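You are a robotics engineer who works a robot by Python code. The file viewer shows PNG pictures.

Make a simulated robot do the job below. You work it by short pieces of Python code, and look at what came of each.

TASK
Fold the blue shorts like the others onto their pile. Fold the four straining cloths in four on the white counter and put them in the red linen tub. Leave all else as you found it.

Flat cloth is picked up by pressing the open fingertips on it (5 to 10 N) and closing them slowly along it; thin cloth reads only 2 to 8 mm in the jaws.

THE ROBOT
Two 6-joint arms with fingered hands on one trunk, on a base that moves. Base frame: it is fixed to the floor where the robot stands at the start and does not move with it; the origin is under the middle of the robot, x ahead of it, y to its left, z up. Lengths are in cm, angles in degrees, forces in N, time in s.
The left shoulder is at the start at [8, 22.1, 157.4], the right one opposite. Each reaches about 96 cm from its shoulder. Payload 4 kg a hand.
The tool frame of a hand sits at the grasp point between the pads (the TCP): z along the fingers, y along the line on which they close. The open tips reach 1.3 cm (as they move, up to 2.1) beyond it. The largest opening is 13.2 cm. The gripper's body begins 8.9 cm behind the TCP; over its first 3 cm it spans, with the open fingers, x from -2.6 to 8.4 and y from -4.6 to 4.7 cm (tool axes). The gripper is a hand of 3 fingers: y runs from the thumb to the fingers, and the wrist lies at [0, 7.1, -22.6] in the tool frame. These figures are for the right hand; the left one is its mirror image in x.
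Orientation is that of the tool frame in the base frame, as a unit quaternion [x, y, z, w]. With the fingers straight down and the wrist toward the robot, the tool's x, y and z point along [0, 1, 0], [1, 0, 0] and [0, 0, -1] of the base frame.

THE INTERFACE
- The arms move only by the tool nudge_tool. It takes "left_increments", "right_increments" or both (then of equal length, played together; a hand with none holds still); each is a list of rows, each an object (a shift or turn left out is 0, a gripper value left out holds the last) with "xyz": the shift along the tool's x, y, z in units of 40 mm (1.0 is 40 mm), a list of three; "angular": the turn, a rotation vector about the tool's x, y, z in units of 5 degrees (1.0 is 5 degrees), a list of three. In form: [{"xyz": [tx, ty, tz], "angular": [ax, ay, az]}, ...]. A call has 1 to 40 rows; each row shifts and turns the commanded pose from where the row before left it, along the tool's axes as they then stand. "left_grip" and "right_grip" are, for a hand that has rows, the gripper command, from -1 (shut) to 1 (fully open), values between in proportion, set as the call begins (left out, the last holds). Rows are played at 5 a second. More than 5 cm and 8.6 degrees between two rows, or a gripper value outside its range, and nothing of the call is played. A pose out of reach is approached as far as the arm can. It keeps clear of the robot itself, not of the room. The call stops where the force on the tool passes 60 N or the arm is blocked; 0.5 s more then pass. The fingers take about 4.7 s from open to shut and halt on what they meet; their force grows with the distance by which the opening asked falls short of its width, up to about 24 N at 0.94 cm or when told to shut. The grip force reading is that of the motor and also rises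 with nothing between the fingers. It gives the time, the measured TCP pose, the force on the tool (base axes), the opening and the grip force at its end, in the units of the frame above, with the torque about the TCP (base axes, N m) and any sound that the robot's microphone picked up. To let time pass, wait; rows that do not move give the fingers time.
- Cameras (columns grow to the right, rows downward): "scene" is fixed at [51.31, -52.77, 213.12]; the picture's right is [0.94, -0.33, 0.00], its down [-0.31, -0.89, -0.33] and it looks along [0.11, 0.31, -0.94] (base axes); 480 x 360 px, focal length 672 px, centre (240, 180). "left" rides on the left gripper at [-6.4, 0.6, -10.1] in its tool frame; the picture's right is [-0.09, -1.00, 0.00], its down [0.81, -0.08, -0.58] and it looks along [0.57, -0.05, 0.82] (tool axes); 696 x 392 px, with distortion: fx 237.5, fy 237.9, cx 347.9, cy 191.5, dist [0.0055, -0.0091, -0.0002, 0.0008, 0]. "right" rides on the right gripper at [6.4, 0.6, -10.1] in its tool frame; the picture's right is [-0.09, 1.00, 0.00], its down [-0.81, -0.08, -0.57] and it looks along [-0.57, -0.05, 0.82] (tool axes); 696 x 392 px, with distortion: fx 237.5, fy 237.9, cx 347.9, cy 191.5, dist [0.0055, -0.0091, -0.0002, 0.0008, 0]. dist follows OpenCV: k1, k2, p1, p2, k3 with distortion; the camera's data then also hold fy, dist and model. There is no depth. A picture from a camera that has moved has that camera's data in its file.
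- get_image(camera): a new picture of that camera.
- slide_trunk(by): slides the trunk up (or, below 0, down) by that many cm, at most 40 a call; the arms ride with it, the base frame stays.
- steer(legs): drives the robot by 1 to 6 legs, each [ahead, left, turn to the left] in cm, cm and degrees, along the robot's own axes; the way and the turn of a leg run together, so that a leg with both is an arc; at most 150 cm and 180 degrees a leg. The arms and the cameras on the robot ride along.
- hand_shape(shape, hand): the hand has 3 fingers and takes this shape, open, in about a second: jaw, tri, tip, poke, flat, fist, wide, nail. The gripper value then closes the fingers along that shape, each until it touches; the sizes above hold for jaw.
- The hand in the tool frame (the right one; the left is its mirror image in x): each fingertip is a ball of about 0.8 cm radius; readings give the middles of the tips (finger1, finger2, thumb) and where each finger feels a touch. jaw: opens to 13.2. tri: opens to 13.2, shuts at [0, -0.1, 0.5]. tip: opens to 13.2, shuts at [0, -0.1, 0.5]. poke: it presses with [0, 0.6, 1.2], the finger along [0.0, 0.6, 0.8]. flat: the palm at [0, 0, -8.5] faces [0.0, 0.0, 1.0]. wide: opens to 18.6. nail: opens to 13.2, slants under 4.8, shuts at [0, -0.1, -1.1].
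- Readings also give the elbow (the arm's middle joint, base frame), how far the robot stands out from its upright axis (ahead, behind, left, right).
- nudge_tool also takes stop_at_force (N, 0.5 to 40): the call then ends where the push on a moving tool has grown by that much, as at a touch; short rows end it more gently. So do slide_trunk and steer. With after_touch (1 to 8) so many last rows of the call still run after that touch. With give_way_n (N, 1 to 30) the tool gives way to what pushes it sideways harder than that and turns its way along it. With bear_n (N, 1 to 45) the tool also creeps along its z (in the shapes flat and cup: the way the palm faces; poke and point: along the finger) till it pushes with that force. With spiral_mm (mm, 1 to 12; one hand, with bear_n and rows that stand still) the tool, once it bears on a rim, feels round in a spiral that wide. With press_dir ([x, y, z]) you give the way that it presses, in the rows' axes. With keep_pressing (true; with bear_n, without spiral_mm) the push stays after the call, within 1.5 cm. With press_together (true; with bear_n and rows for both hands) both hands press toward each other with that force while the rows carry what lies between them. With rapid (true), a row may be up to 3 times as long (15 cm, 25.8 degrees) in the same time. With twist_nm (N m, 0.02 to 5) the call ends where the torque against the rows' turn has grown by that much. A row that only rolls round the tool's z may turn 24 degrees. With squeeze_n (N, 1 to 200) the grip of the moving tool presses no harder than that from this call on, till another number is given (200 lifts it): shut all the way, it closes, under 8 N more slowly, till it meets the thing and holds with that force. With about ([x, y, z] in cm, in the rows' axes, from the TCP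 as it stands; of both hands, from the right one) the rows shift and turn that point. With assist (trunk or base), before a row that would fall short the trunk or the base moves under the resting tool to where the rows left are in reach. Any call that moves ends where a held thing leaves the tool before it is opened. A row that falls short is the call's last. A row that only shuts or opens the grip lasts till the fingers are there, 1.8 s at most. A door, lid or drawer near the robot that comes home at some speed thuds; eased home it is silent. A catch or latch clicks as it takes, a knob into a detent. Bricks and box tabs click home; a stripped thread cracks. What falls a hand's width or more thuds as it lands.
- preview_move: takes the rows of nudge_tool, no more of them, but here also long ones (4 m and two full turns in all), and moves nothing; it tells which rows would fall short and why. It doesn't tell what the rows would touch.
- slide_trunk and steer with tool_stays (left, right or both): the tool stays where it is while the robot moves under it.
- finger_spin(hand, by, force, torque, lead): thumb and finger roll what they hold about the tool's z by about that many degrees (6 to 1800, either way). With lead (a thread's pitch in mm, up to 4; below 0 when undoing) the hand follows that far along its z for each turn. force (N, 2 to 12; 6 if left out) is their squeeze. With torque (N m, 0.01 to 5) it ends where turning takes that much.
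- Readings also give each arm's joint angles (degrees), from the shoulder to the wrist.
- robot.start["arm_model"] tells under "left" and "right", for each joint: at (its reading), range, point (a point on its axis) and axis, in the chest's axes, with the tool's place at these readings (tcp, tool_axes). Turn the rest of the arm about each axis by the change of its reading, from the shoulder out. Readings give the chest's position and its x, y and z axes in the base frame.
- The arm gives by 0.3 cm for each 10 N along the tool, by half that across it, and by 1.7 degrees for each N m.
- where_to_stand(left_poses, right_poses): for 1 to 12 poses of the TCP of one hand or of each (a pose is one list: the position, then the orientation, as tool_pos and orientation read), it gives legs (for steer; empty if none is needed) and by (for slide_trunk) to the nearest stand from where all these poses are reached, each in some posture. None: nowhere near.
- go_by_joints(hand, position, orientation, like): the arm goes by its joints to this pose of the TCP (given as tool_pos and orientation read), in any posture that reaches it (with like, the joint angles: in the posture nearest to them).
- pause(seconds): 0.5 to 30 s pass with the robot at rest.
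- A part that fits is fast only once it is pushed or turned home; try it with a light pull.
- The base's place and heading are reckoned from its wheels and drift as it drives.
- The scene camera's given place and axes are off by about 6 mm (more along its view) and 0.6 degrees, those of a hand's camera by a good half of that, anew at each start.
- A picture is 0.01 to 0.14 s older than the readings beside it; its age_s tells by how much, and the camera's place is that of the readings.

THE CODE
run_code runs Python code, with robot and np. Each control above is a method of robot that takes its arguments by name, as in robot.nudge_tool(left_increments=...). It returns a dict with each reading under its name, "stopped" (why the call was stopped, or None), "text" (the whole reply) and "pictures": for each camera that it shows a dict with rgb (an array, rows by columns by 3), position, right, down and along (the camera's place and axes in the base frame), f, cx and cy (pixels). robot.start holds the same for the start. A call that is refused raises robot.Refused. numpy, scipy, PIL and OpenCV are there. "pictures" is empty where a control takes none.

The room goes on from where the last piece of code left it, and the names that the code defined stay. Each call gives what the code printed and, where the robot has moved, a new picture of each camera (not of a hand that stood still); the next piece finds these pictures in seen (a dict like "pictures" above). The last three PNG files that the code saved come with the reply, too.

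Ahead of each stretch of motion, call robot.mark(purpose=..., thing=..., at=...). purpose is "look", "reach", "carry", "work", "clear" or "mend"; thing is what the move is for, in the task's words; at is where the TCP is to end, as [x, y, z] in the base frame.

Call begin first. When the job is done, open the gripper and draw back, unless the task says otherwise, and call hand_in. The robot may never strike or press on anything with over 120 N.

Request:
begin()

```text
The code runs in /workdir/runs/start0.
t: 0.0
left_tool_pos: [58.79, 2.65, 98.58]
left_orientation: [0.707, 0.708, -0.001, -0.001]
left_ft_force: [0.0, 0.0, 0.0]
left_moment: [0.0, 0.0, 0.0]
left_grip_width: 13.18
left_gripper_force: 0.1
left_shape: jaw
left_fingertips: [[-1.28, 7.38, 0.54], [1.2, 7.42, 0.49], [0.02, -7.49, 0.43]]
left_joint angles: [-18.5, 42.1, 0.0, 35.9, 13.2, -115.9, 20.3]
left_elbow: [34.49, 13.2, 132.1]
right_tool_pos: [48.46, -49.89, 87.79]
right_orientation: [0.707, 0.707, -0.001, 0.0]
right_ft_force: [0.0, 0.0, 0.0]
right_moment: [0.0, 0.0, 0.0]
right_grip_width: 13.18
right_gripper_force: 0.1
right_shape: jaw
right_fingertips: [[1.21, 7.37, 0.51], [-1.26, 7.4, 0.56], [0.05, -7.54, 0.42]]
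right_joint angles: [30.3, 40.5, 0.0, 18.7, -19.1, -94.7, -25.7]
right_elbow: [31.5, -35.9, 131.4]
trunk travel left (down, up): [-82.7, 1.3]
robot x, y, heading: [-0.13, 0.1, 0.0]
stands out: [72.0, 29.0, 31.0, 55.0]
chest position: [0.52, -0.21, 157.4]
chest axes: [[1.0, 0.0, -0.0033], [0.0, 1.0, 0.0014], [0.0033, -0.0014, 1.0]]
at 0 s; pictures: scene, right, left
```

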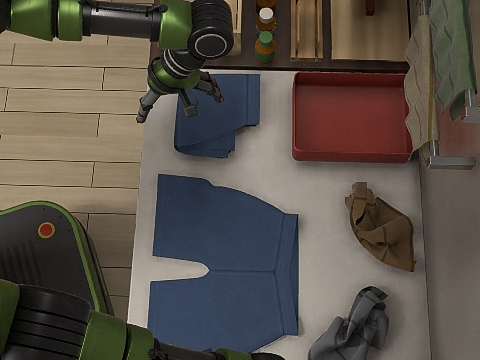

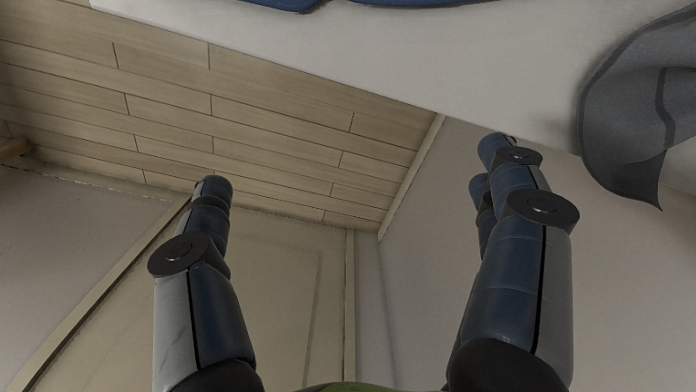

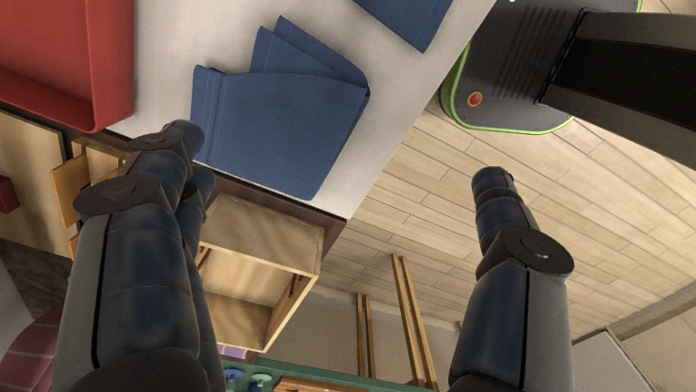

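```python
from PIL import Image
import cv2, json
print(robot.start.keys())
P=robot.start['pictures']
for k,v in P.items():
    print(k,{a:(b if a!='rgb' else b.shape) for a,b in v.items()})
Image.fromarray(P['scene']['rgb']).resize((1440,1080),Image.LANCZOS).save('s.png')
Image.fromarray(P['left']['rgb']).resize((1392,784),Image.LANCZOS).save('l.png')
Image.fromarray(P['right']['rgb']).resize((1392,784),Image.LANCZOS).save('r.png')
print(robot.start['arm_model'])
print(robot.start['text'])
print([a for a in dir(robot) if not a.startswith('_')])
```

```text
dict_keys(['stopped', 'text', 't', 'left_tool_pos', 'left_orientation', 'left_ft_force', 'left_moment', 'left_grip_width', 'left_gripper_force', 'left_shape', 'left_fingertips', 'left_joint angles', 'left_elbow', 'right_tool_pos', 'right_orientation', 'right_ft_force', 'right_moment', 'right_grip_width', 'right_gripper_force', 'right_shape', 'right_fingertips', 'right_joint angles', 'right_elbow', 'trunk travel left (down, up)', 'robot x, y, heading', 'stands out', 'chest position', 'chest axes', 'pictures', 'arm_model'])
scene {'position': array([ 51.31, -52.77, 213.12]), 'right': array([ 0.9428, -0.3333,  0.    ]), 'down': array([-0.3147, -0.8901, -0.3297]), 'along': array([ 0.1099,  0.3108, -0.9441]), 'f': 671.8, 'cx': 240.0, 'cy': 180.0, 'age_s': 0.081, 'rgb': (360, 480, 3)}
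right {'position': array([ 49.16, -43.4 ,  97.84]), 'right': array([ 9.957e-01, -9.280e-02, -4.000e-04]), 'down': array([-0.0756, -0.8139,  0.5761]), 'along': array([-0.0538, -0.5735, -0.8174]), 'f': 237.5, 'cx': 347.9, 'cy': 191.5, 'fy': 237.9, 'dist': array([ 0.0055, -0.0091, -0.0002,  0.0008,  0.    ]), 'model': 'radial', 'age_s': 0.039, 'rgb': (392, 696, 3)}
left {'position': array([ 59.48,  -3.76, 108.68]), 'right': array([-0.9956, -0.0944,  0.0012]), 'down': array([-0.0765,  0.8144,  0.5752]), 'along': array([-0.0553,  0.5725, -0.8181]), 'f': 237.5, 'cx': 347.9, 'cy': 191.5, 'fy': 237.9, 'dist': array([ 0.0055, -0.0091, -0.0002,  0.0008,  0.    ]), 'model': 'radial', 'age_s': 0.024, 'rgb': (392, 696, 3)}
{'left': {'at': [-18.52, 42.13, 0.0, 35.93, 13.2, -115.86, 20.27], 'range': [[-107.0, 107.0], [-66.0, 124.0], [0.0, 0.0], [2.0, 147.0], [-164.0, 164.0], [-115.0, 115.0], [-172.0, 172.0]], 'point': [[7.45, 22.31, 10.37], [7.48, 22.3, 0.01], [14.66, 19.89, -8.31], [34.08, 13.38, -25.16], [43.51, 10.22, -31.1], [65.1, 2.99, -35.83], [60.63, 2.97, -41.21]], 'axis': [[-0.0033, 0.0014, 1.0], [-0.3176, -0.9482, 0.0002], [0.0, 0.0, 0.0], [-0.3176, -0.9482, 0.0002], [-0.9284, 0.311, 0.2035], [-0.2651, -0.9379, 0.2239], [0.6393, 0.0029, 0.7689]], 'slides': [False, False, False, False, False, False, False], 'tcp': [58.14, 2.92, -58.42], 'tool_axes': [[-0.0014, 1.0, -0.0025], [1.0, 0.0014, 0.0045], [0.0045, -0.0025, -1.0]]}, 'right': {'at': [30.34, 40.54, 0.0, 18.66, -19.06, -94.68, -25.71], 'range': [[-107.0, 107.0], [-66.0, 124.0], [0.0, 0.0], [2.0, 147.0], [-164.0, 164.0], [-115.0, 115.0], [-172.0, 172.0]], 'point': [[7.45, -21.86, 10.43], [7.48, -21.87, 0.07], [13.82, -25.57, -8.46], [31.09, -35.67, -25.87], [37.55, -39.45, -34.7], [54.83, -49.56, -46.54], [50.36, -49.58,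 -51.93]], 'axis': [[0.0033, -0.0014, -1.0], [-0.5052, -0.863, -0.0005], [0.0, 0.0, 0.0], [-0.5052, -0.863, -0.0005], [0.7429, -0.4346, -0.5091], [-0.3341, -0.8998, 0.2806], [-0.6387, -0.0028, -0.7694]], 'slides': [False, False, False, False, False, False, False], 'tcp': [47.88, -49.65, -69.14], 'tool_axes': [[0.0003, 1.0, -0.004], [1.0, -0.0003, 0.0053], [0.0053, -0.004, -1.0]]}}
t: 0.0
left_tool_pos: [58.79, 2.65, 98.58]
left_orientation: [0.707, 0.708, -0.001, -0.001]
left_ft_force: [0.0, 0.0, 0.0]
left_moment: [0.0, 0.0, 0.0]
left_grip_width: 13.18
left_gripper_force: 0.1
left_shape: jaw
left_fingertips: [[-1.28, 7.38, 0.54], [1.2, 7.42, 0.49], [0.02, -7.49, 0.43]]
left_joint angles: [-18.5, 42.1, 0.0, 35.9, 13.2, -115.9, 20.3]
left_elbow: [34.49, 13.2, 132.1]
right_tool_pos: [48.46, -49.89, 87.79]
right_orientation: [0.707, 0.707, -0.001, 0.0]
right_ft_force: [0.0, 0.0, 0.0]
right_moment: [0.0, 0.0, 0.0]
right_grip_width: 13.18
right_gripper_force: 0.1
right_shape: jaw
right_fingertips: [[1.21, 7.37, 0.51], [-1.26, 7.4, 0.56], [0.05, -7.54, 0.42]]
right_joint angles: [30.3, 40.5, 0.0, 18.7, -19.1, -94.7, -25.7]
right_elbow: [31.5, -35.9, 131.4]
trunk travel left (down, up): [-82.7, 1.3]
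robot x, y, heading: [-0.13, 0.1, 0.0]
stands out: [72.0, 29.0, 31.0, 55.0]
chest position: [0.52, -0.21, 157.4]
chest axes: [[1.0, 0.0, -0.0033], [0.0, 1.0, 0.0014], [0.0033, -0.0014, 1.0]]
['Refused', 'start']
at 0 s; pictures: s.png, l.png, r.png
```

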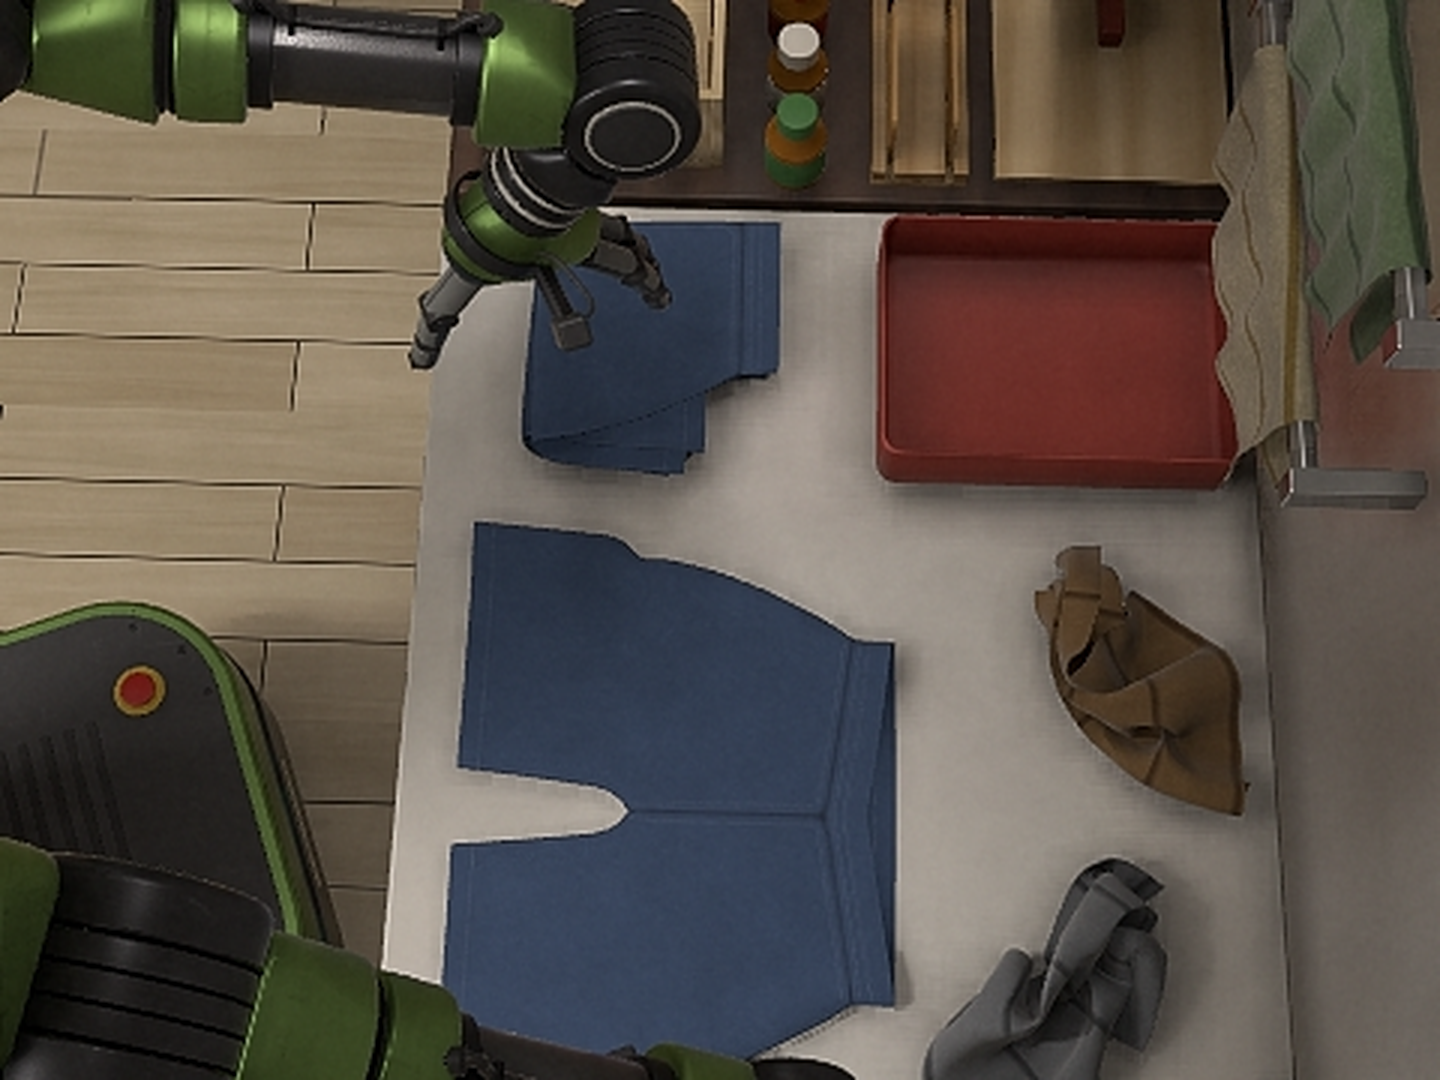

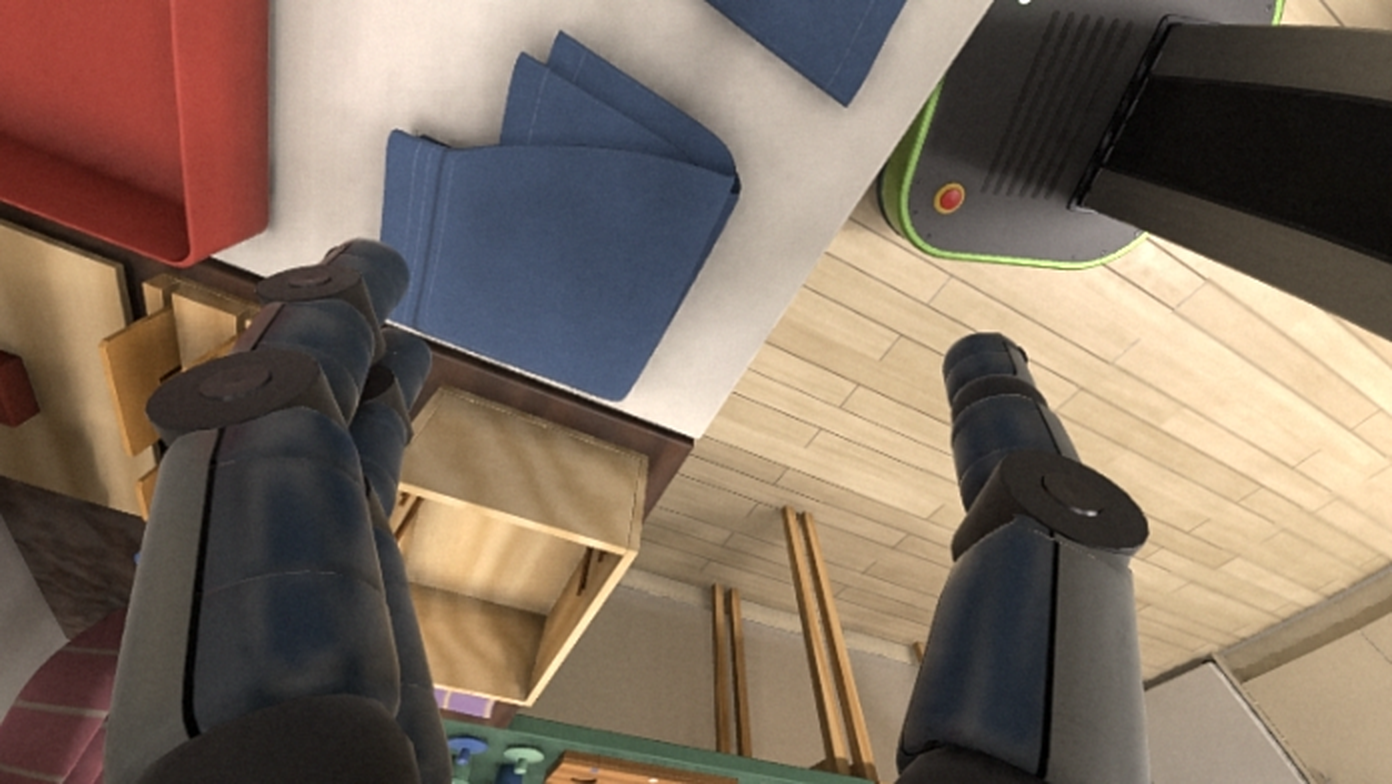

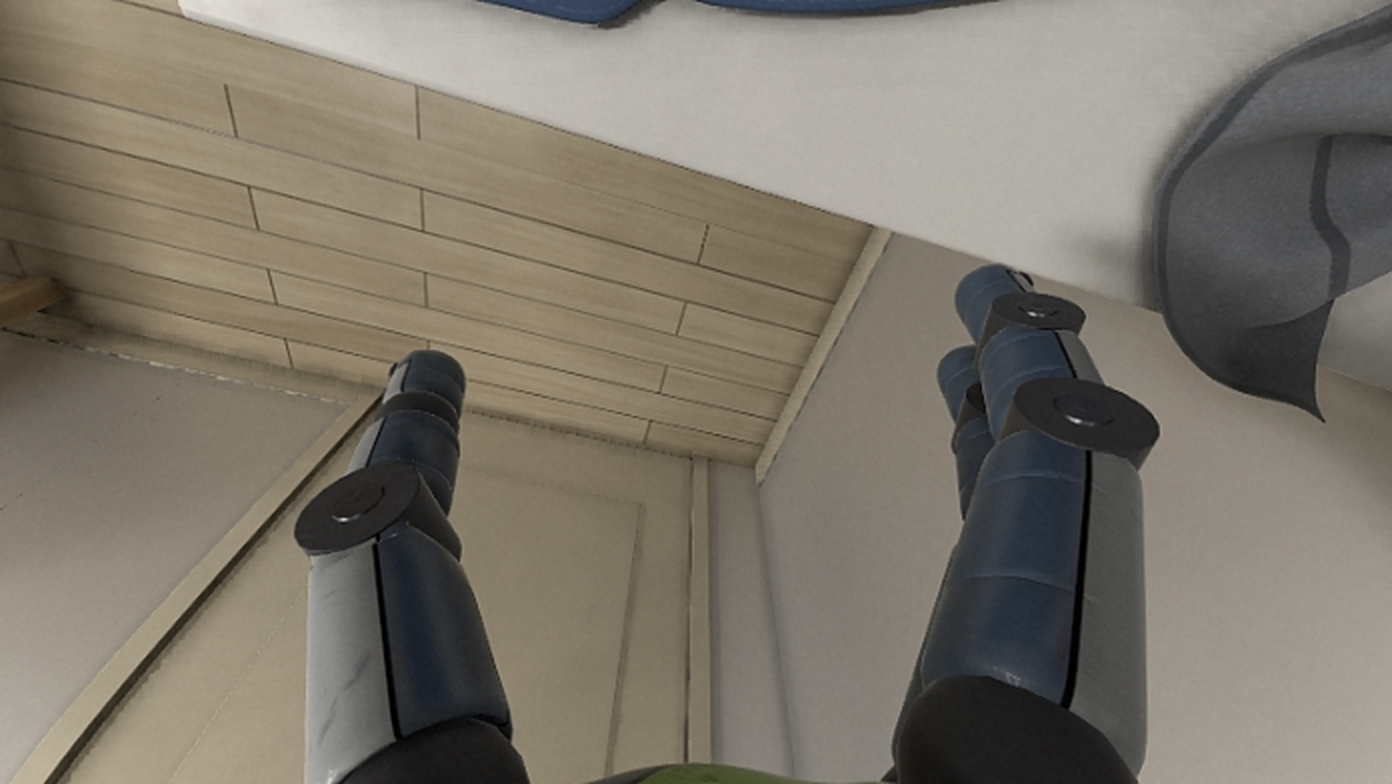

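```python
from scipy.spatial.transform import Rotation as Rot
def ray(c,u,v):
    if 'dist' in c:
        K=np.array([[c['f'],0,c['cx']],[0,c['fy'],c['cy']],[0,0,1]])
        x,y=cv2.undistortPoints(np.array([[[u,v]]],float),K,np.array(c['dist'],float))[0,0]
    else:
        x,y=(u-c['cx'])/c['f'],(v-c['cy'])/c['f']
    d=np.array(c['along'])+x*np.array(c['right'])+y*np.array(c['down'])
    return np.array(c['position'],float),d/np.linalg.norm(d)
def onz(c,u,v,z):
    o,d=ray(c,u,v); return o+d*(z-o[2])/d[2]
def tri(*obs):
    A=np.zeros((3,3));b=np.zeros(3);rs=[]
    for c,u,v in obs:
        o,d=ray(c,u,v);M=np.eye(3)-np.outer(d,d);A+=M;b+=M@o;rs.append((o,M))
    p=np.linalg.solve(A,b)
    return p,[round(float(np.linalg.norm(M@(p-o))),2) for o,M in rs]
def proj(c,p):
    p=np.atleast_2d(np.array(p,float))-np.array(c['position'])
    z=p@np.array(c['along']);x=p@np.array(c['right'])/z;y=p@np.array(c['down'])/z
    if 'dist' in c:
        k1,k2,p1,p2,k3=c['dist'];r2=x*x+y*y;f=1+k1*r2+k2*r2*r2
        xd=x*f+2*p1*x*y+p2*(r2+2*x*x);yd=y*f+p1*(r2+2*y*y)+2*p2*x*y
        u=c['cx']+c['f']*xd;v=c['cy']+c['fy']*yd
        bad=(z<=0)|(r2>5);u[bad]=-1e4;v[bad]=-1e4
        return np.c_[u,v]
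    return np.c_[c['cx']+c['f']*x,c['cy']+c['f']*y]
np.set_printoptions(precision=2,suppress=True,linewidth=160)
S=P['scene'];L=P['left'];R=P['right']
for n,a,b in [('shorts hem corner',(475,521),(847,106)),('pile waist near',(778,372),(392,130)),('pile leg',(683,473),(560,31)),('pile leg2',(704,451),(522,52)),('pile fold',(524,440),(738,180)),('tub rim',(885,220),(190,262))]:
    print(n,tri((S,a[0]/3,a[1]/3),(L,b[0]/2,b[1]/2)))
```

```text
shorts hem corner (array([51.17, -1.93, 79.84]), [0.15, 0.15])
pile waist near (array([74.76,  1.18, 81.21]), [0.08, 0.08])
pile leg (array([65.84, -3.82, 81.25]), [0.04, 0.04])
pile leg2 (array([67.71, -2.81, 81.33]), [0.1, 0.1])
pile fold (array([56.37,  1.97, 81.53]), [0.33, 0.33])
tub rim (array([85.47,  8.18, 84.52]), [0.28, 0.28])
at 0 s; pictures: none, as the robot has not moved
```

```python
ZT=79.5
for n,(u,v) in dict(front_far=(430,372),front_near=(383,970),left_e1=(640,210),left_e2=(1220,220),back1=(1256,470),back2=(1297,1078)).items():
    print(n,onz(S,u/3,v/3,ZT))
for n,(u,v) in dict(corner=(181,12),e=(870,226),e2=(1150,308)).items():
    print('R',n,onz(R,u/2,v/2,ZT))
for n,(u,v) in dict(corner=(695,440),e=(993,0),e2=(215,258)).items():
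    print('L',n,onz(L,u/2,v/2,ZT))
```

```text
front_far [51.38 10.34 79.5 ]
front_near [ 36.18 -29.51  79.5 ]
left_e1 [69.93 17.75 79.5 ]
left_e2 [110.31   2.59  79.5 ]
back1 [104.54 -16.51  79.5 ]
back2 [ 89.61 -55.65  79.5 ]
R corner [ 33.36 -40.83  79.5 ]
R e [ 55.27 -49.58  79.5 ]
R e2 [ 67.54 -54.18  79.5 ]
L corner [57.03 22.34 79.5 ]
L e [45.42 -7.04 79.5 ]
L e2 [88.93  9.87 79.5 ]
at 0 s; pictures: none, as the robot has not moved
```

```python
TH=np.radians(-20.6)
O=np.array([33.0,-40.7,0.])
EA=np.array([np.cos(TH),np.sin(TH),0]);EB=np.array([-np.sin(TH),np.cos(TH),0]);EZ=np.array([0,0,1.])
def W(a,b,z=ZT): return O+a*EA+b*EB+z*EZ
def C(p):
    p=np.array(p,float)-O; return np.array([p@EA,p@EB,p[2]])
def ortho(c,fn,z=None,ar=(-10,70),br=(-15,80),s=12,grid=True):
    # picture: right = +a (away from robot), up = +b (left)
    z=ZT if z is None else z
    aa=np.arange(ar[0],ar[1],1/s);bb=np.arange(br[1],br[0],-1/s)
    A,B=np.meshgrid(aa,bb)
    pts=O+A.reshape(-1,1)*EA+B.reshape(-1,1)*EB+z*EZ
    uv=proj(c,pts).astype(np.float32)
    im=cv2.remap(np.ascontiguousarray(c['rgb']),uv[:,0].reshape(A.shape),uv[:,1].reshape(A.shape),cv2.INTER_CUBIC)
    if grid:
        ov=im.copy()
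        for a in range(int(np.ceil(ar[0]/5))*5,int(ar[1]),5):
            x=int(round((a-ar[0])*s));cv2.line(ov,(x,0),(x,im.shape[0]),(255,255,0) if a%10==0 else (0,255,255),1)
        for b in range(int(np.ceil(br[0]/5))*5,int(br[1]),5):
            y=int(round((br[1]-b)*s));cv2.line(ov,(0,y),(im.shape[1],y),(255,255,0) if b%10==0 else (0,255,255),1)
        im=cv2.addWeighted(ov,0.25,im,0.75,0)
        for a in range(int(np.ceil(ar[0]/5))*5,int(ar[1]),5):
            cv2.putText(im,str(a),(int((a-ar[0])*s)+2,14),0,0.45,(255,255,0),1)
        for b in range(int(np.ceil(br[0]/5))*5,int(br[1]),5):
            cv2.putText(im,str(b),(2,int((br[1]-b)*s)-2),0,0.45,(255,255,0),1)
    if fn: Image.fromarray(im).save(fn)
    return im
ortho(S,'s.png');ortho(L,'l.png',ar=(-10,60),br=(30,100));ortho(R,'r.png',ar=(-10,60),br=(-30,20))
print(C([0,0,0]),C(robot.start['left_tool_pos']),C(robot.start['right_tool_pos']),C(S['position']))
```

```text
[-45.21  26.49   0.  ] [ 8.89 49.65 98.58] [17.7  -3.16 87.79] [ 21.39  -4.86 213.12]
at 0 s; pictures: s.png, l.png, r.png
```

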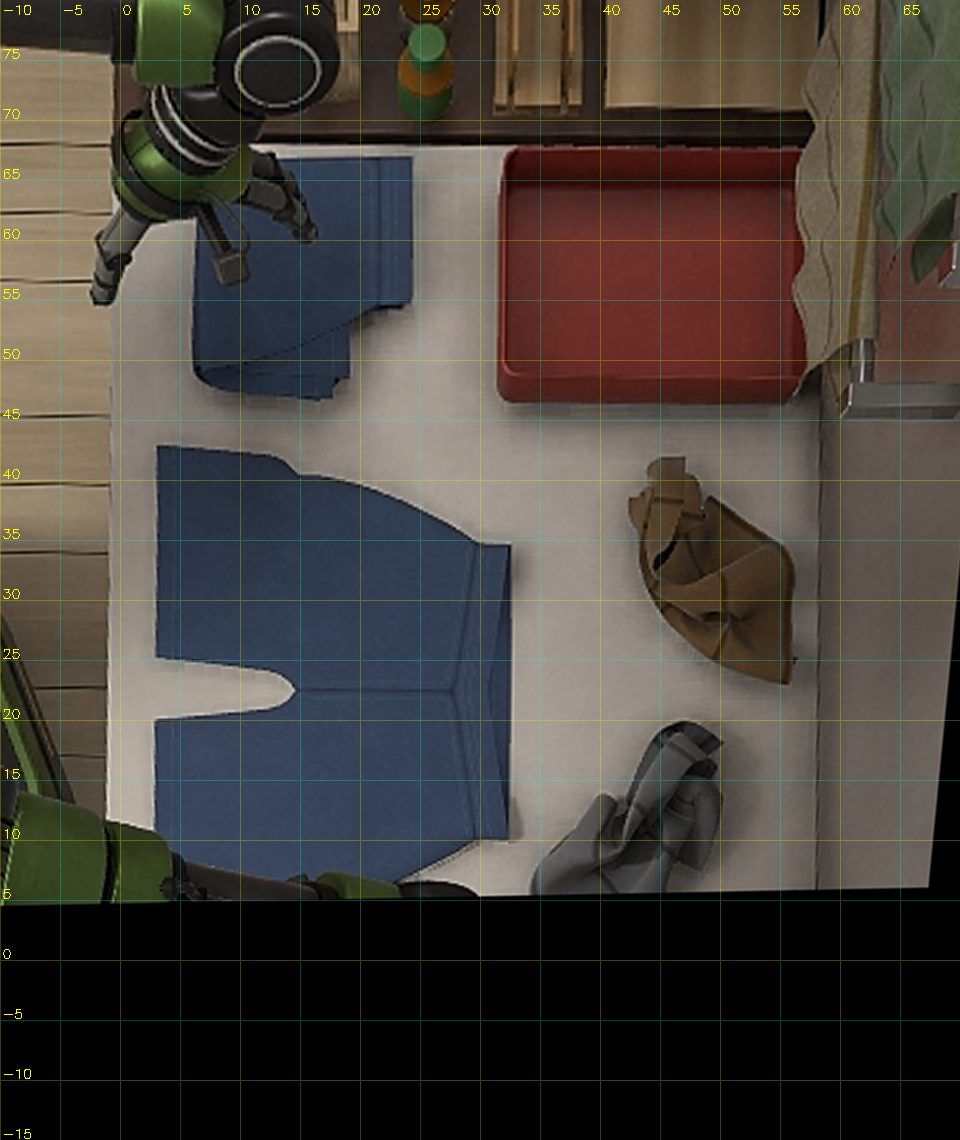

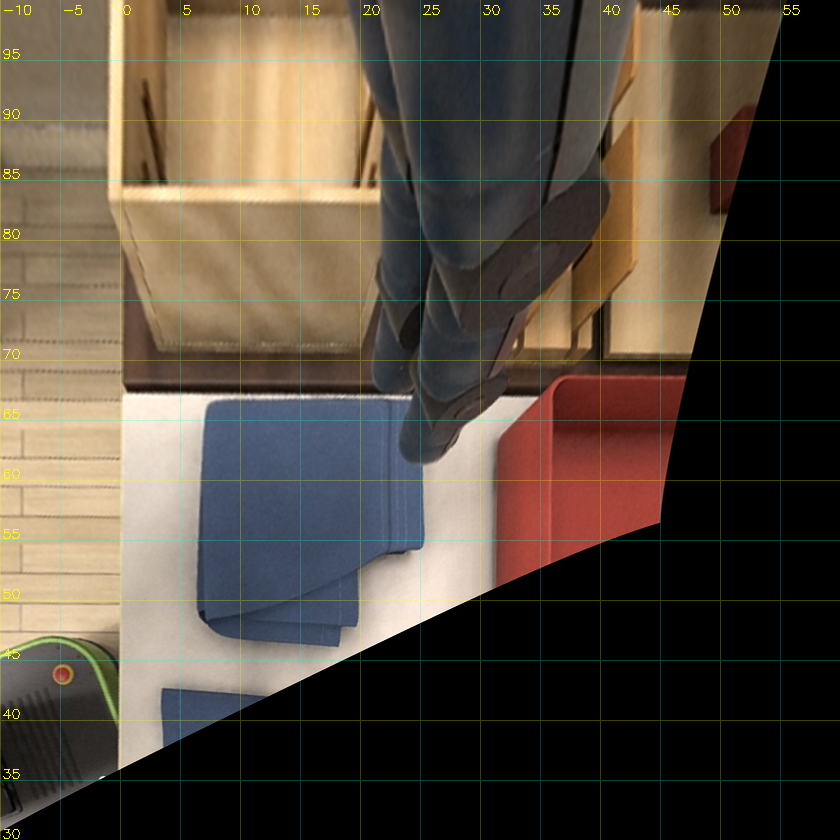

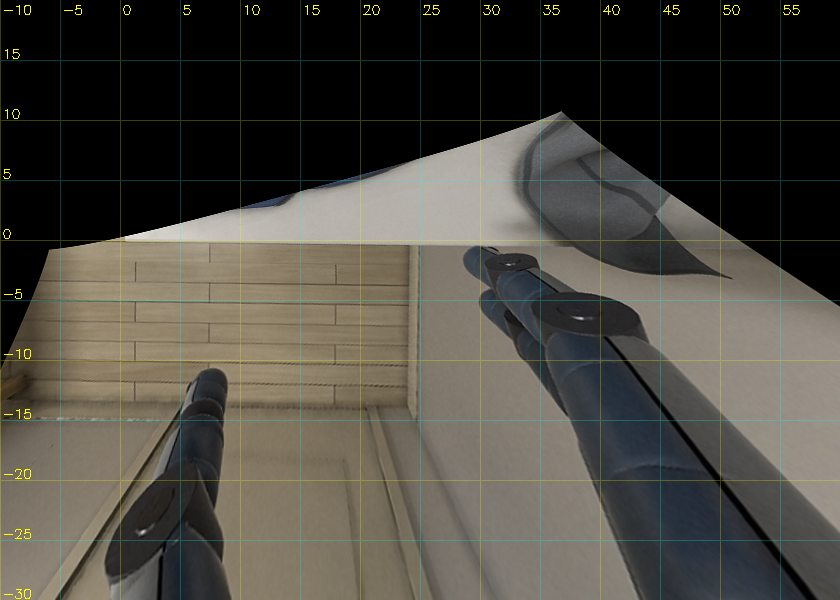

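```python
def snap(cam,n=1):
    ims=[]
    for i in range(n):
        r=robot.get_image(camera=cam);c=r['pictures'][cam];ims.append(c['rgb'].astype(float))
    c=dict(c);c['rgb']=np.clip(np.mean(ims,0),0,255).astype(np.uint8);return c
def crop(c,box,k,fn,gamma=1.0):
    im=c['rgb'][box[1]:box[3],box[0]:box[2]].astype(float)/255
    im=(im**gamma*255).astype(np.uint8)
    Image.fromarray(im).resize((im.shape[1]*k,im.shape[0]*k),Image.BICUBIC).save(fn)
S0=snap('scene',4)
crop(S0,(290,160,440,360),6,'a.png',0.6)
crop(S0,(360,0,480,180),6,'b.png',0.7)
L0=snap('left',3)
crop(L0,(170,0,400,220),5,'c.png',0.7)
```

```text
at 0 s; pictures: a.png, b.png, c.png
```

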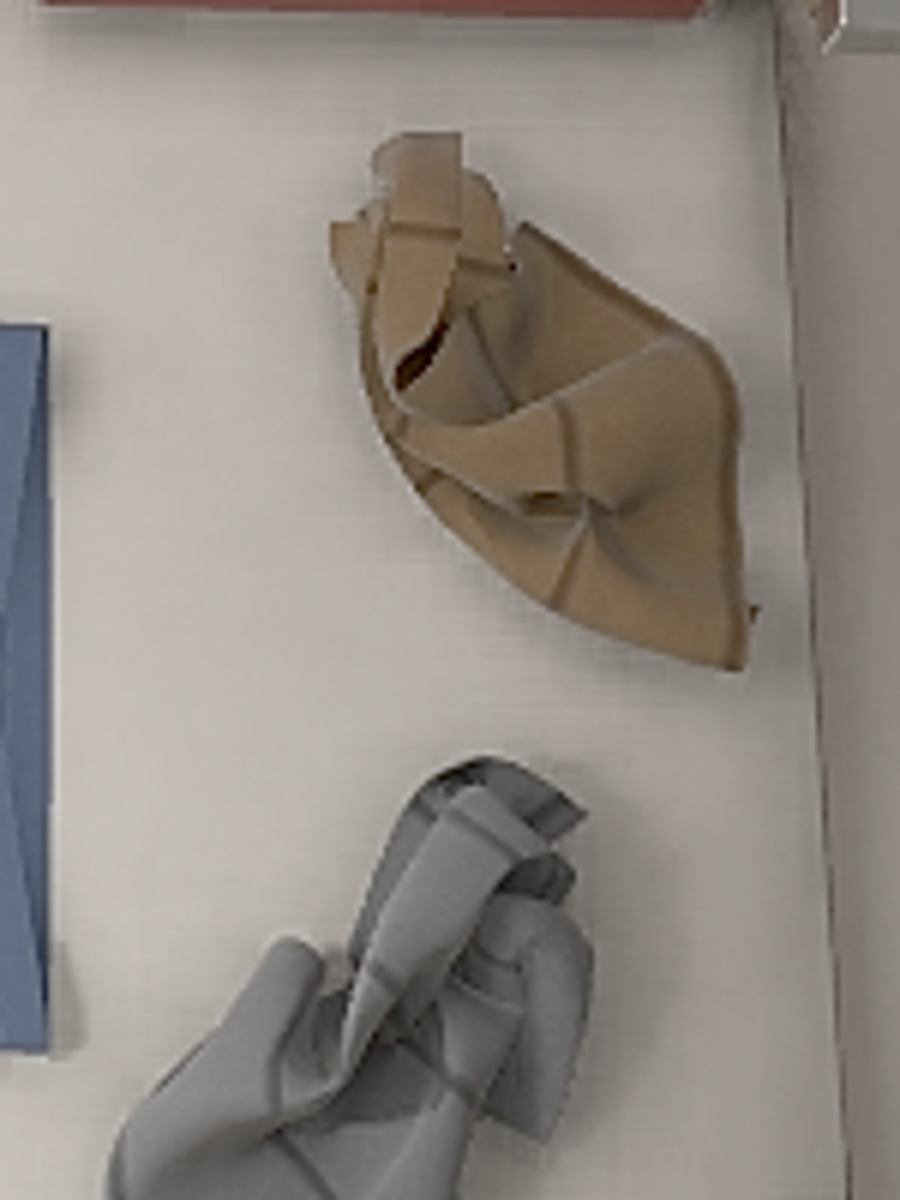

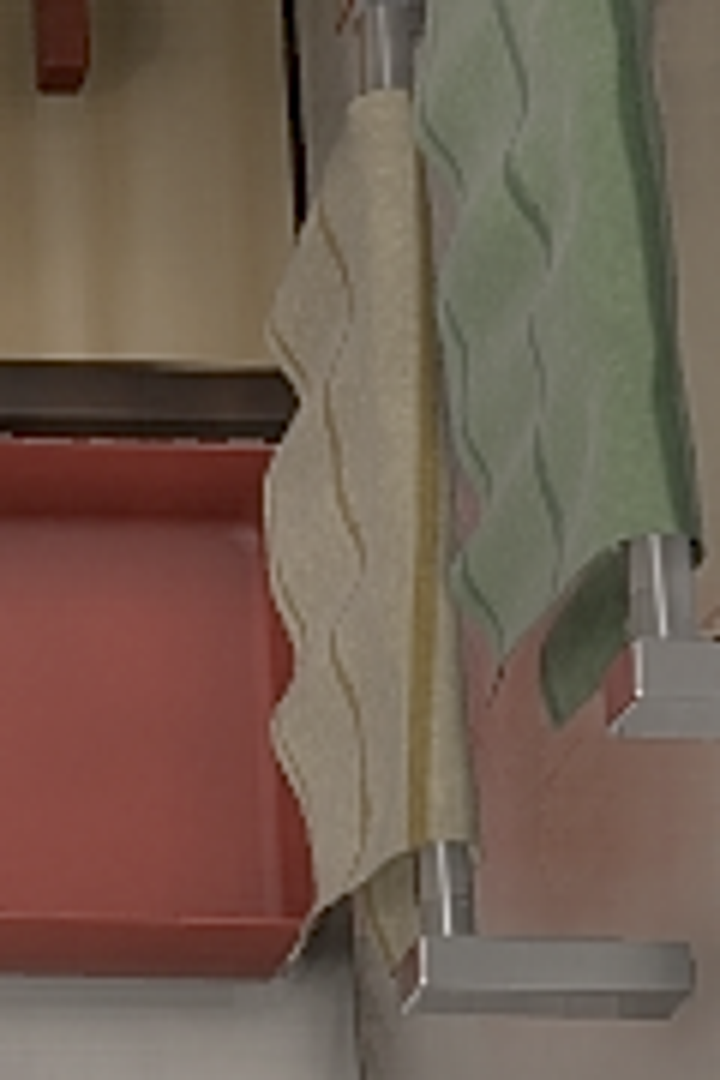

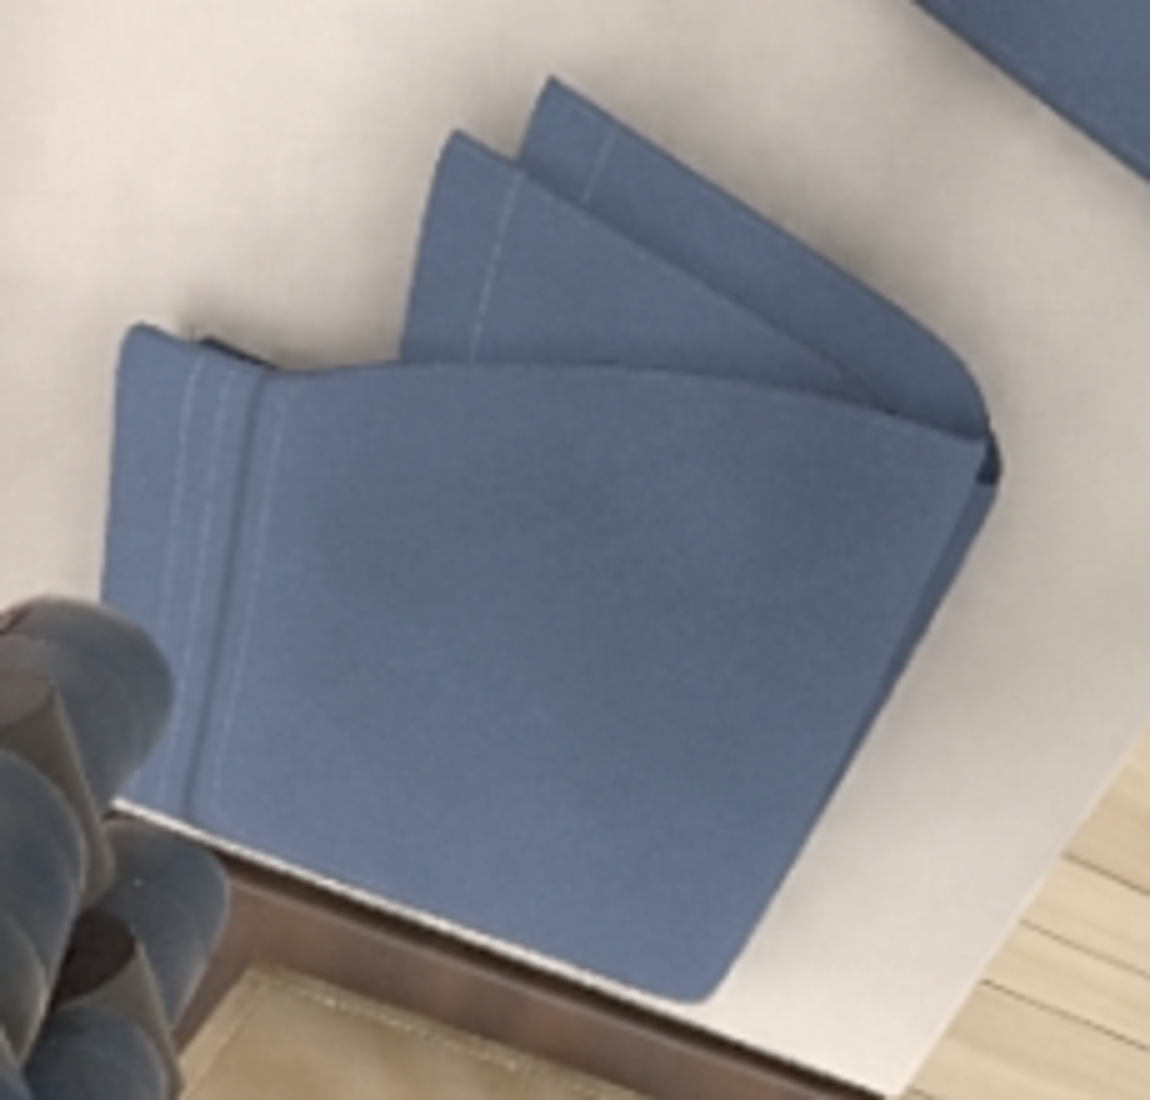

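```python
def ona(c,u,v,a):
    o,d=ray(c,u,v); t=(a-C(o)[0])/(d@EA); return o+d*t
print('wall end low bracket',C(ona(S0,360+692/6,945/6,58.3)))
for a in (50.5,51.5,52.5):
    print(a,'low rail',C(ona(S0,360+447/6,845/6,a)),C(ona(S0,360+385/6,92/6,a)),'up rail',C(ona(S0,360+660/6,540/6,a)))
for uv in [(30,350),(0,380),(55,315)]:
    o,d=ray(L0,*uv);print(uv,C(o),C(o+d*50),C(onz(L0,*uv,ZT)))
crop(L0,(0,200,200,392),5,'a.png',0.7)
crop(S0,(150,60,280,170),8,'b.png',0.6)
AM=robot.start['arm_model']
def fk(side,q,full=False):
    m=AM[side];Rr=np.eye(3);t=np.zeros(3);pts=[]
    for i in range(7):
        p=np.array(m['point'][i]);pts.append(Rr@p+t)
        ax=np.array(m['axis'][i])
        if np.linalg.norm(ax)<.5: continue
        Ri=Rot.from_rotvec(ax/np.linalg.norm(ax)*np.radians(q[i]-m['at'][i])).as_matrix()
        t=t+Rr@(p-Ri@p);Rr=Rr@Ri
    pos=Rr@np.array(m['tcp'])+t;Rt=Rr@np.array(m['tool_axes']).T
    return (pos,Rt,np.array(pts)) if full else (pos,Rt)
for s in('left','right'):
    p,Rt=fk(s,robot.start[s+'_joint angles']);ca=np.array(robot.start['chest axes']).T
    print(ca@p+robot.start['chest position'],ca@Rt)
```

```text
wall end low bracket [ 58.3   34.75 112.74]
50.5 low rail [ 50.5   35.46 117.6 ] [ 50.5   57.83 117.57] up rail [ 50.5   35.57 134.51]
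51.5 low rail [ 51.5   36.84 114.32] [ 51.5   59.98 114.29] up rail [ 51.5   36.96 131.82]
52.5 low rail [ 52.5   38.23 111.04] [ 52.5   62.14 111.01] up rail [ 52.5   38.34 129.12]
(30, 350) [ 11.79  43.89 108.68] [32.16 88.14 97.41] [ 64.53 158.46  79.5 ]
(0, 380) [ 11.79  43.89 108.68] [ 32.89  88.56 100.94] [ 91.35 212.28  79.5 ]
(55, 315) [ 11.79  43.89 108.68] [32.2  86.96 93.57] [ 51.2  127.05  79.5 ]
[58.41  2.83 98.75] [[-0.  1. -0.]
 [ 1.  0. -0.]
 [-0. -0. -1.]]
[ 48.16 -49.74  88.02] [[-0.  1.  0.]
 [ 1.  0. -0.]
 [-0.  0. -1.]]
at 0 s; pictures: a.png, b.png
```

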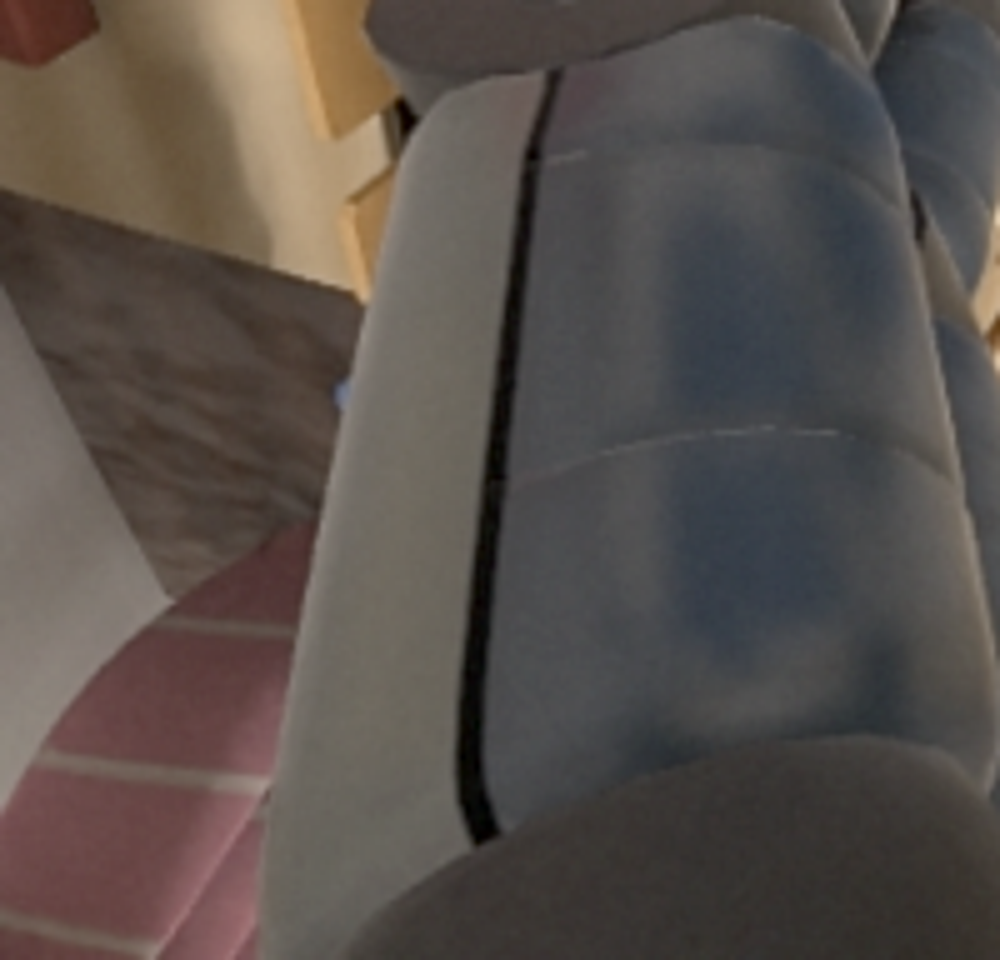

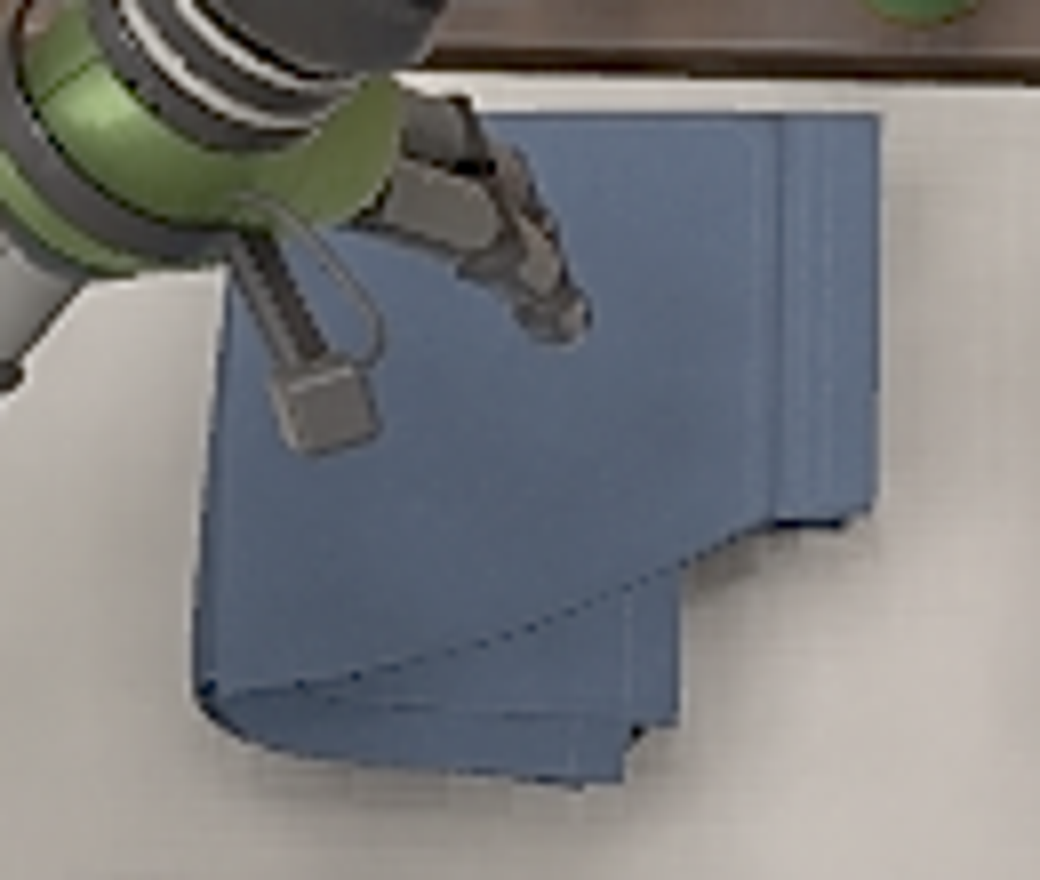

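```python
from scipy.optimize import least_squares
ST=robot.start
def Rv(ax,deg): ax=np.array(ax,float);return Rot.from_rotvec(ax/np.linalg.norm(ax)*np.radians(deg)).as_matrix()
def wrap(x): return (x+180)%360-180
GEO={}
for s in('left','right'):
    m=AM[s];q0=[0]*7
    # zero-configuration axes and points
    Rr=np.eye(3);t=np.zeros(3);pts=[];axs=[]
    for i in range(7):
        p=np.array(m['point'][i]);ax=np.array(m['axis'][i]);pts.append(Rr@p+t);axs.append(Rr@ax)
        if np.linalg.norm(ax)<.5: continue
        Ri=Rv(ax,-m['at'][i]);t=t+Rr@(p-Ri@p);Rr=Rr@Ri
    tcp=Rr@np.array(m['tcp'])+t;Rt=Rr@np.array(m['tool_axes']).T
    GEO[s]=dict(p=np.array(pts),ax=np.array(axs),tcp=tcp,Rt=Rt,w=Rt.T@(pts[5]-tcp))
    print(s,GEO[s])
```

```text
left {'p': array([[  7.45,  22.31,  10.37],
       [  7.48,  22.3 ,   0.01],
       [  7.51,  22.28, -11.24],
       [ 11.39,  22.24, -37.48],
       [  7.63,  22.23, -48.44],
       [  7.71,  22.2 , -71.69],
       [  7.74,  22.19, -78.69]]), 'ax': array([[-0.,  0.,  1.],
       [ 0., -1.,  0.],
       [ 0.,  0.,  0.],
       [ 0., -1.,  0.],
       [-0.,  0.,  1.],
       [ 0., -1.,  0.],
       [-0.,  0.,  1.]]), 'tcp': array([ 16.87,  22.17, -93.48]), 'Rt': array([[-0.  ,  0.76,  0.65],
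       [ 1.  ,  0.  , -0.  ],
       [-0.  ,  0.65, -0.76]]), 'w': array([  0.  ,   7.06, -22.56])}
right {'p': array([[  7.45, -21.86,  10.43],
       [  7.48, -21.87,   0.07],
       [  7.51, -21.88, -11.18],
       [ 11.39, -21.92, -37.42],
       [  7.64, -21.94, -48.37],
       [  7.71, -21.97, -71.63],
       [  7.74, -21.98, -78.63]]), 'ax': array([[ 0., -0., -1.],
       [-0., -1.,  0.],
       [ 0.,  0.,  0.],
       [-0., -1.,  0.],
       [ 0., -0., -1.],
       [-0., -1.,  0.],
       [ 0., -0., -1.]]), 'tcp': array([ 16.87, -22.  , -93.43]), 'Rt': array([[ 0.  ,  0.76,  0.65],
       [ 1.  ,  0.  , -0.  ],
       [-0.  ,  0.65, -0.76]]), 'w': array([  0.  ,   7.07, -22.56])}
at 0 s; pictures: none, as the robot has not moved
```

```python
def Rz(d): return Rv([0,0,1],d)
def Rny(d): return Rv([0,-1,0],d)
RNG=np.array(AM['left']['range'])
def ik(side,pos,Rt,chest,head):
    """all solutions (q, margin, elbow, wrist); chest pos in base frame, heading deg"""
    g=GEO[side];sg=1 if side=='left' else -1
    Rc=Rz(head);p=Rc.T@(np.array(pos)-chest);Rl=Rc.T@Rt
    w=p+Rl@g['w'];Sh=g['p'][1];d=w-Sh
    q1=np.degrees(np.arctan2(d[1],d[0]));r=np.hypot(d[0],d[1]);h=d[2]
    u=np.array([3.91,-37.49]);v=np.array([-3.68,-34.21]);lu,lv=np.linalg.norm(u),np.linalg.norm(v)
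    D=np.hypot(r,h);cs=(D*D-lu*lu-lv*lv)/(2*lu*lv)
    if abs(cs)>1: return []
    au=np.degrees(np.arctan2(u[0],-u[1]));av=np.degrees(np.arctan2(v[0],-v[1]))
    be=np.degrees(np.arccos(cs));q4=be+au-av
    ad=np.degrees(np.arctan2(r,-h));ga=np.degrees(np.arctan2(lv*np.sin(np.radians(be)),lu+lv*cs))
    q2=ad-ga-au
    M=(Rz(q1)@Rny(q2+q4)).T@Rl@g['Rt'].T
    out=[]
    e=Sh+Rz(q1)@Rny(q2)@np.array([u[0],0,u[1]])
    for sn in(1,-1):
        b=sn*np.arccos(np.clip(M[2,2],-1,1))   # Rz(a)Ry(b)Rz(c)
        a=np.arctan2(sn*M[1,2],sn*M[0,2]);c=np.arctan2(sn*M[2,1],-sn*M[2,0])
        q=np.array([sg*q1,q2,0,q4,sg*np.degrees(a),-np.degrees(b),sg*np.degrees(c)])
        mg=np.minimum(q-RNG[:,0],RNG[:,1]-q);mg[2]=999;mg[3]=min(q4-15,147-q4)
        out.append((q,mg.min(),Rc@e+chest,Rc@w+chest))
    return out
def ori(psi,tilt=0,taz=0):
    """tool y heading psi in the counter frame; then the fingers lean by tilt toward counter heading taz"""
    y=np.cos(np.radians(psi))*EA+np.sin(np.radians(psi))*EB;z=-EZ
    M=np.c_[np.cross(y,z),y,z]
    if tilt:
        t=np.cos(np.radians(taz))*EA+np.sin(np.radians(taz))*EB
        M=Rv(np.cross(z,t),tilt)@M
    return M
def Rof(st,s): return Rot.from_quat(st[s+'_orientation']).as_matrix()
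for s in('left','right'):
    print(ik(s,ST[s+'_tool_pos'],Rof(ST,s),np.array(ST['chest position']),0)[0][:2],ST[s+'_joint angles'])
def stand(a,b,z,h): return W(a,b,z),h+np.degrees(TH)
def scan(side,pt,st,tilt=0,taz=0):
    o=''
    for psi in range(-180,181,30):
        sol=ik(side,W(*pt),ori(psi,tilt,taz),*st)
        o+=' %4d:'%psi+('/'.join('%3d'%x[1] if x[1]>0 else '  -' for x in sol) if sol else '  x/  x')
    print(side[0],pt,o)
for st in[(-45.2,26.5,157.4,20.6),(-36,24,150,0),(-36,24,140,0),(-36,24,130,0)]:
    print(st)
    for pt in[(4,42,80),(4,3,80),(31,34,80),(31,11,80),(48,30,82),(45,56,85)]:
        scan('left',pt,stand(*st))
```

```text
(array([ -18.54,   44.  ,    0.  ,   31.66,   13.  , -113.95,   19.74]), np.float64(1.0477311158065845)) [-18.5, 42.1, 0.0, 35.9, 13.2, -115.9, 20.3]
Traceback (most recent call last):
  File "code8", line 38, in <module>
    print(ik(s,ST[s+'_tool_pos'],Rof(ST,s),np.array(ST['chest position']),0)[0][:2],ST[s+'_joint angles'])
          ~~~~~~~~~~~~~~~~~~~~~~~~~~~~~~~~~~~~~~~~~~~~~~~~~~~~~~~~~~~~~~~~~~^^^
IndexError: list index out of range
at 0 s; pictures: none, as the robot has not moved
```

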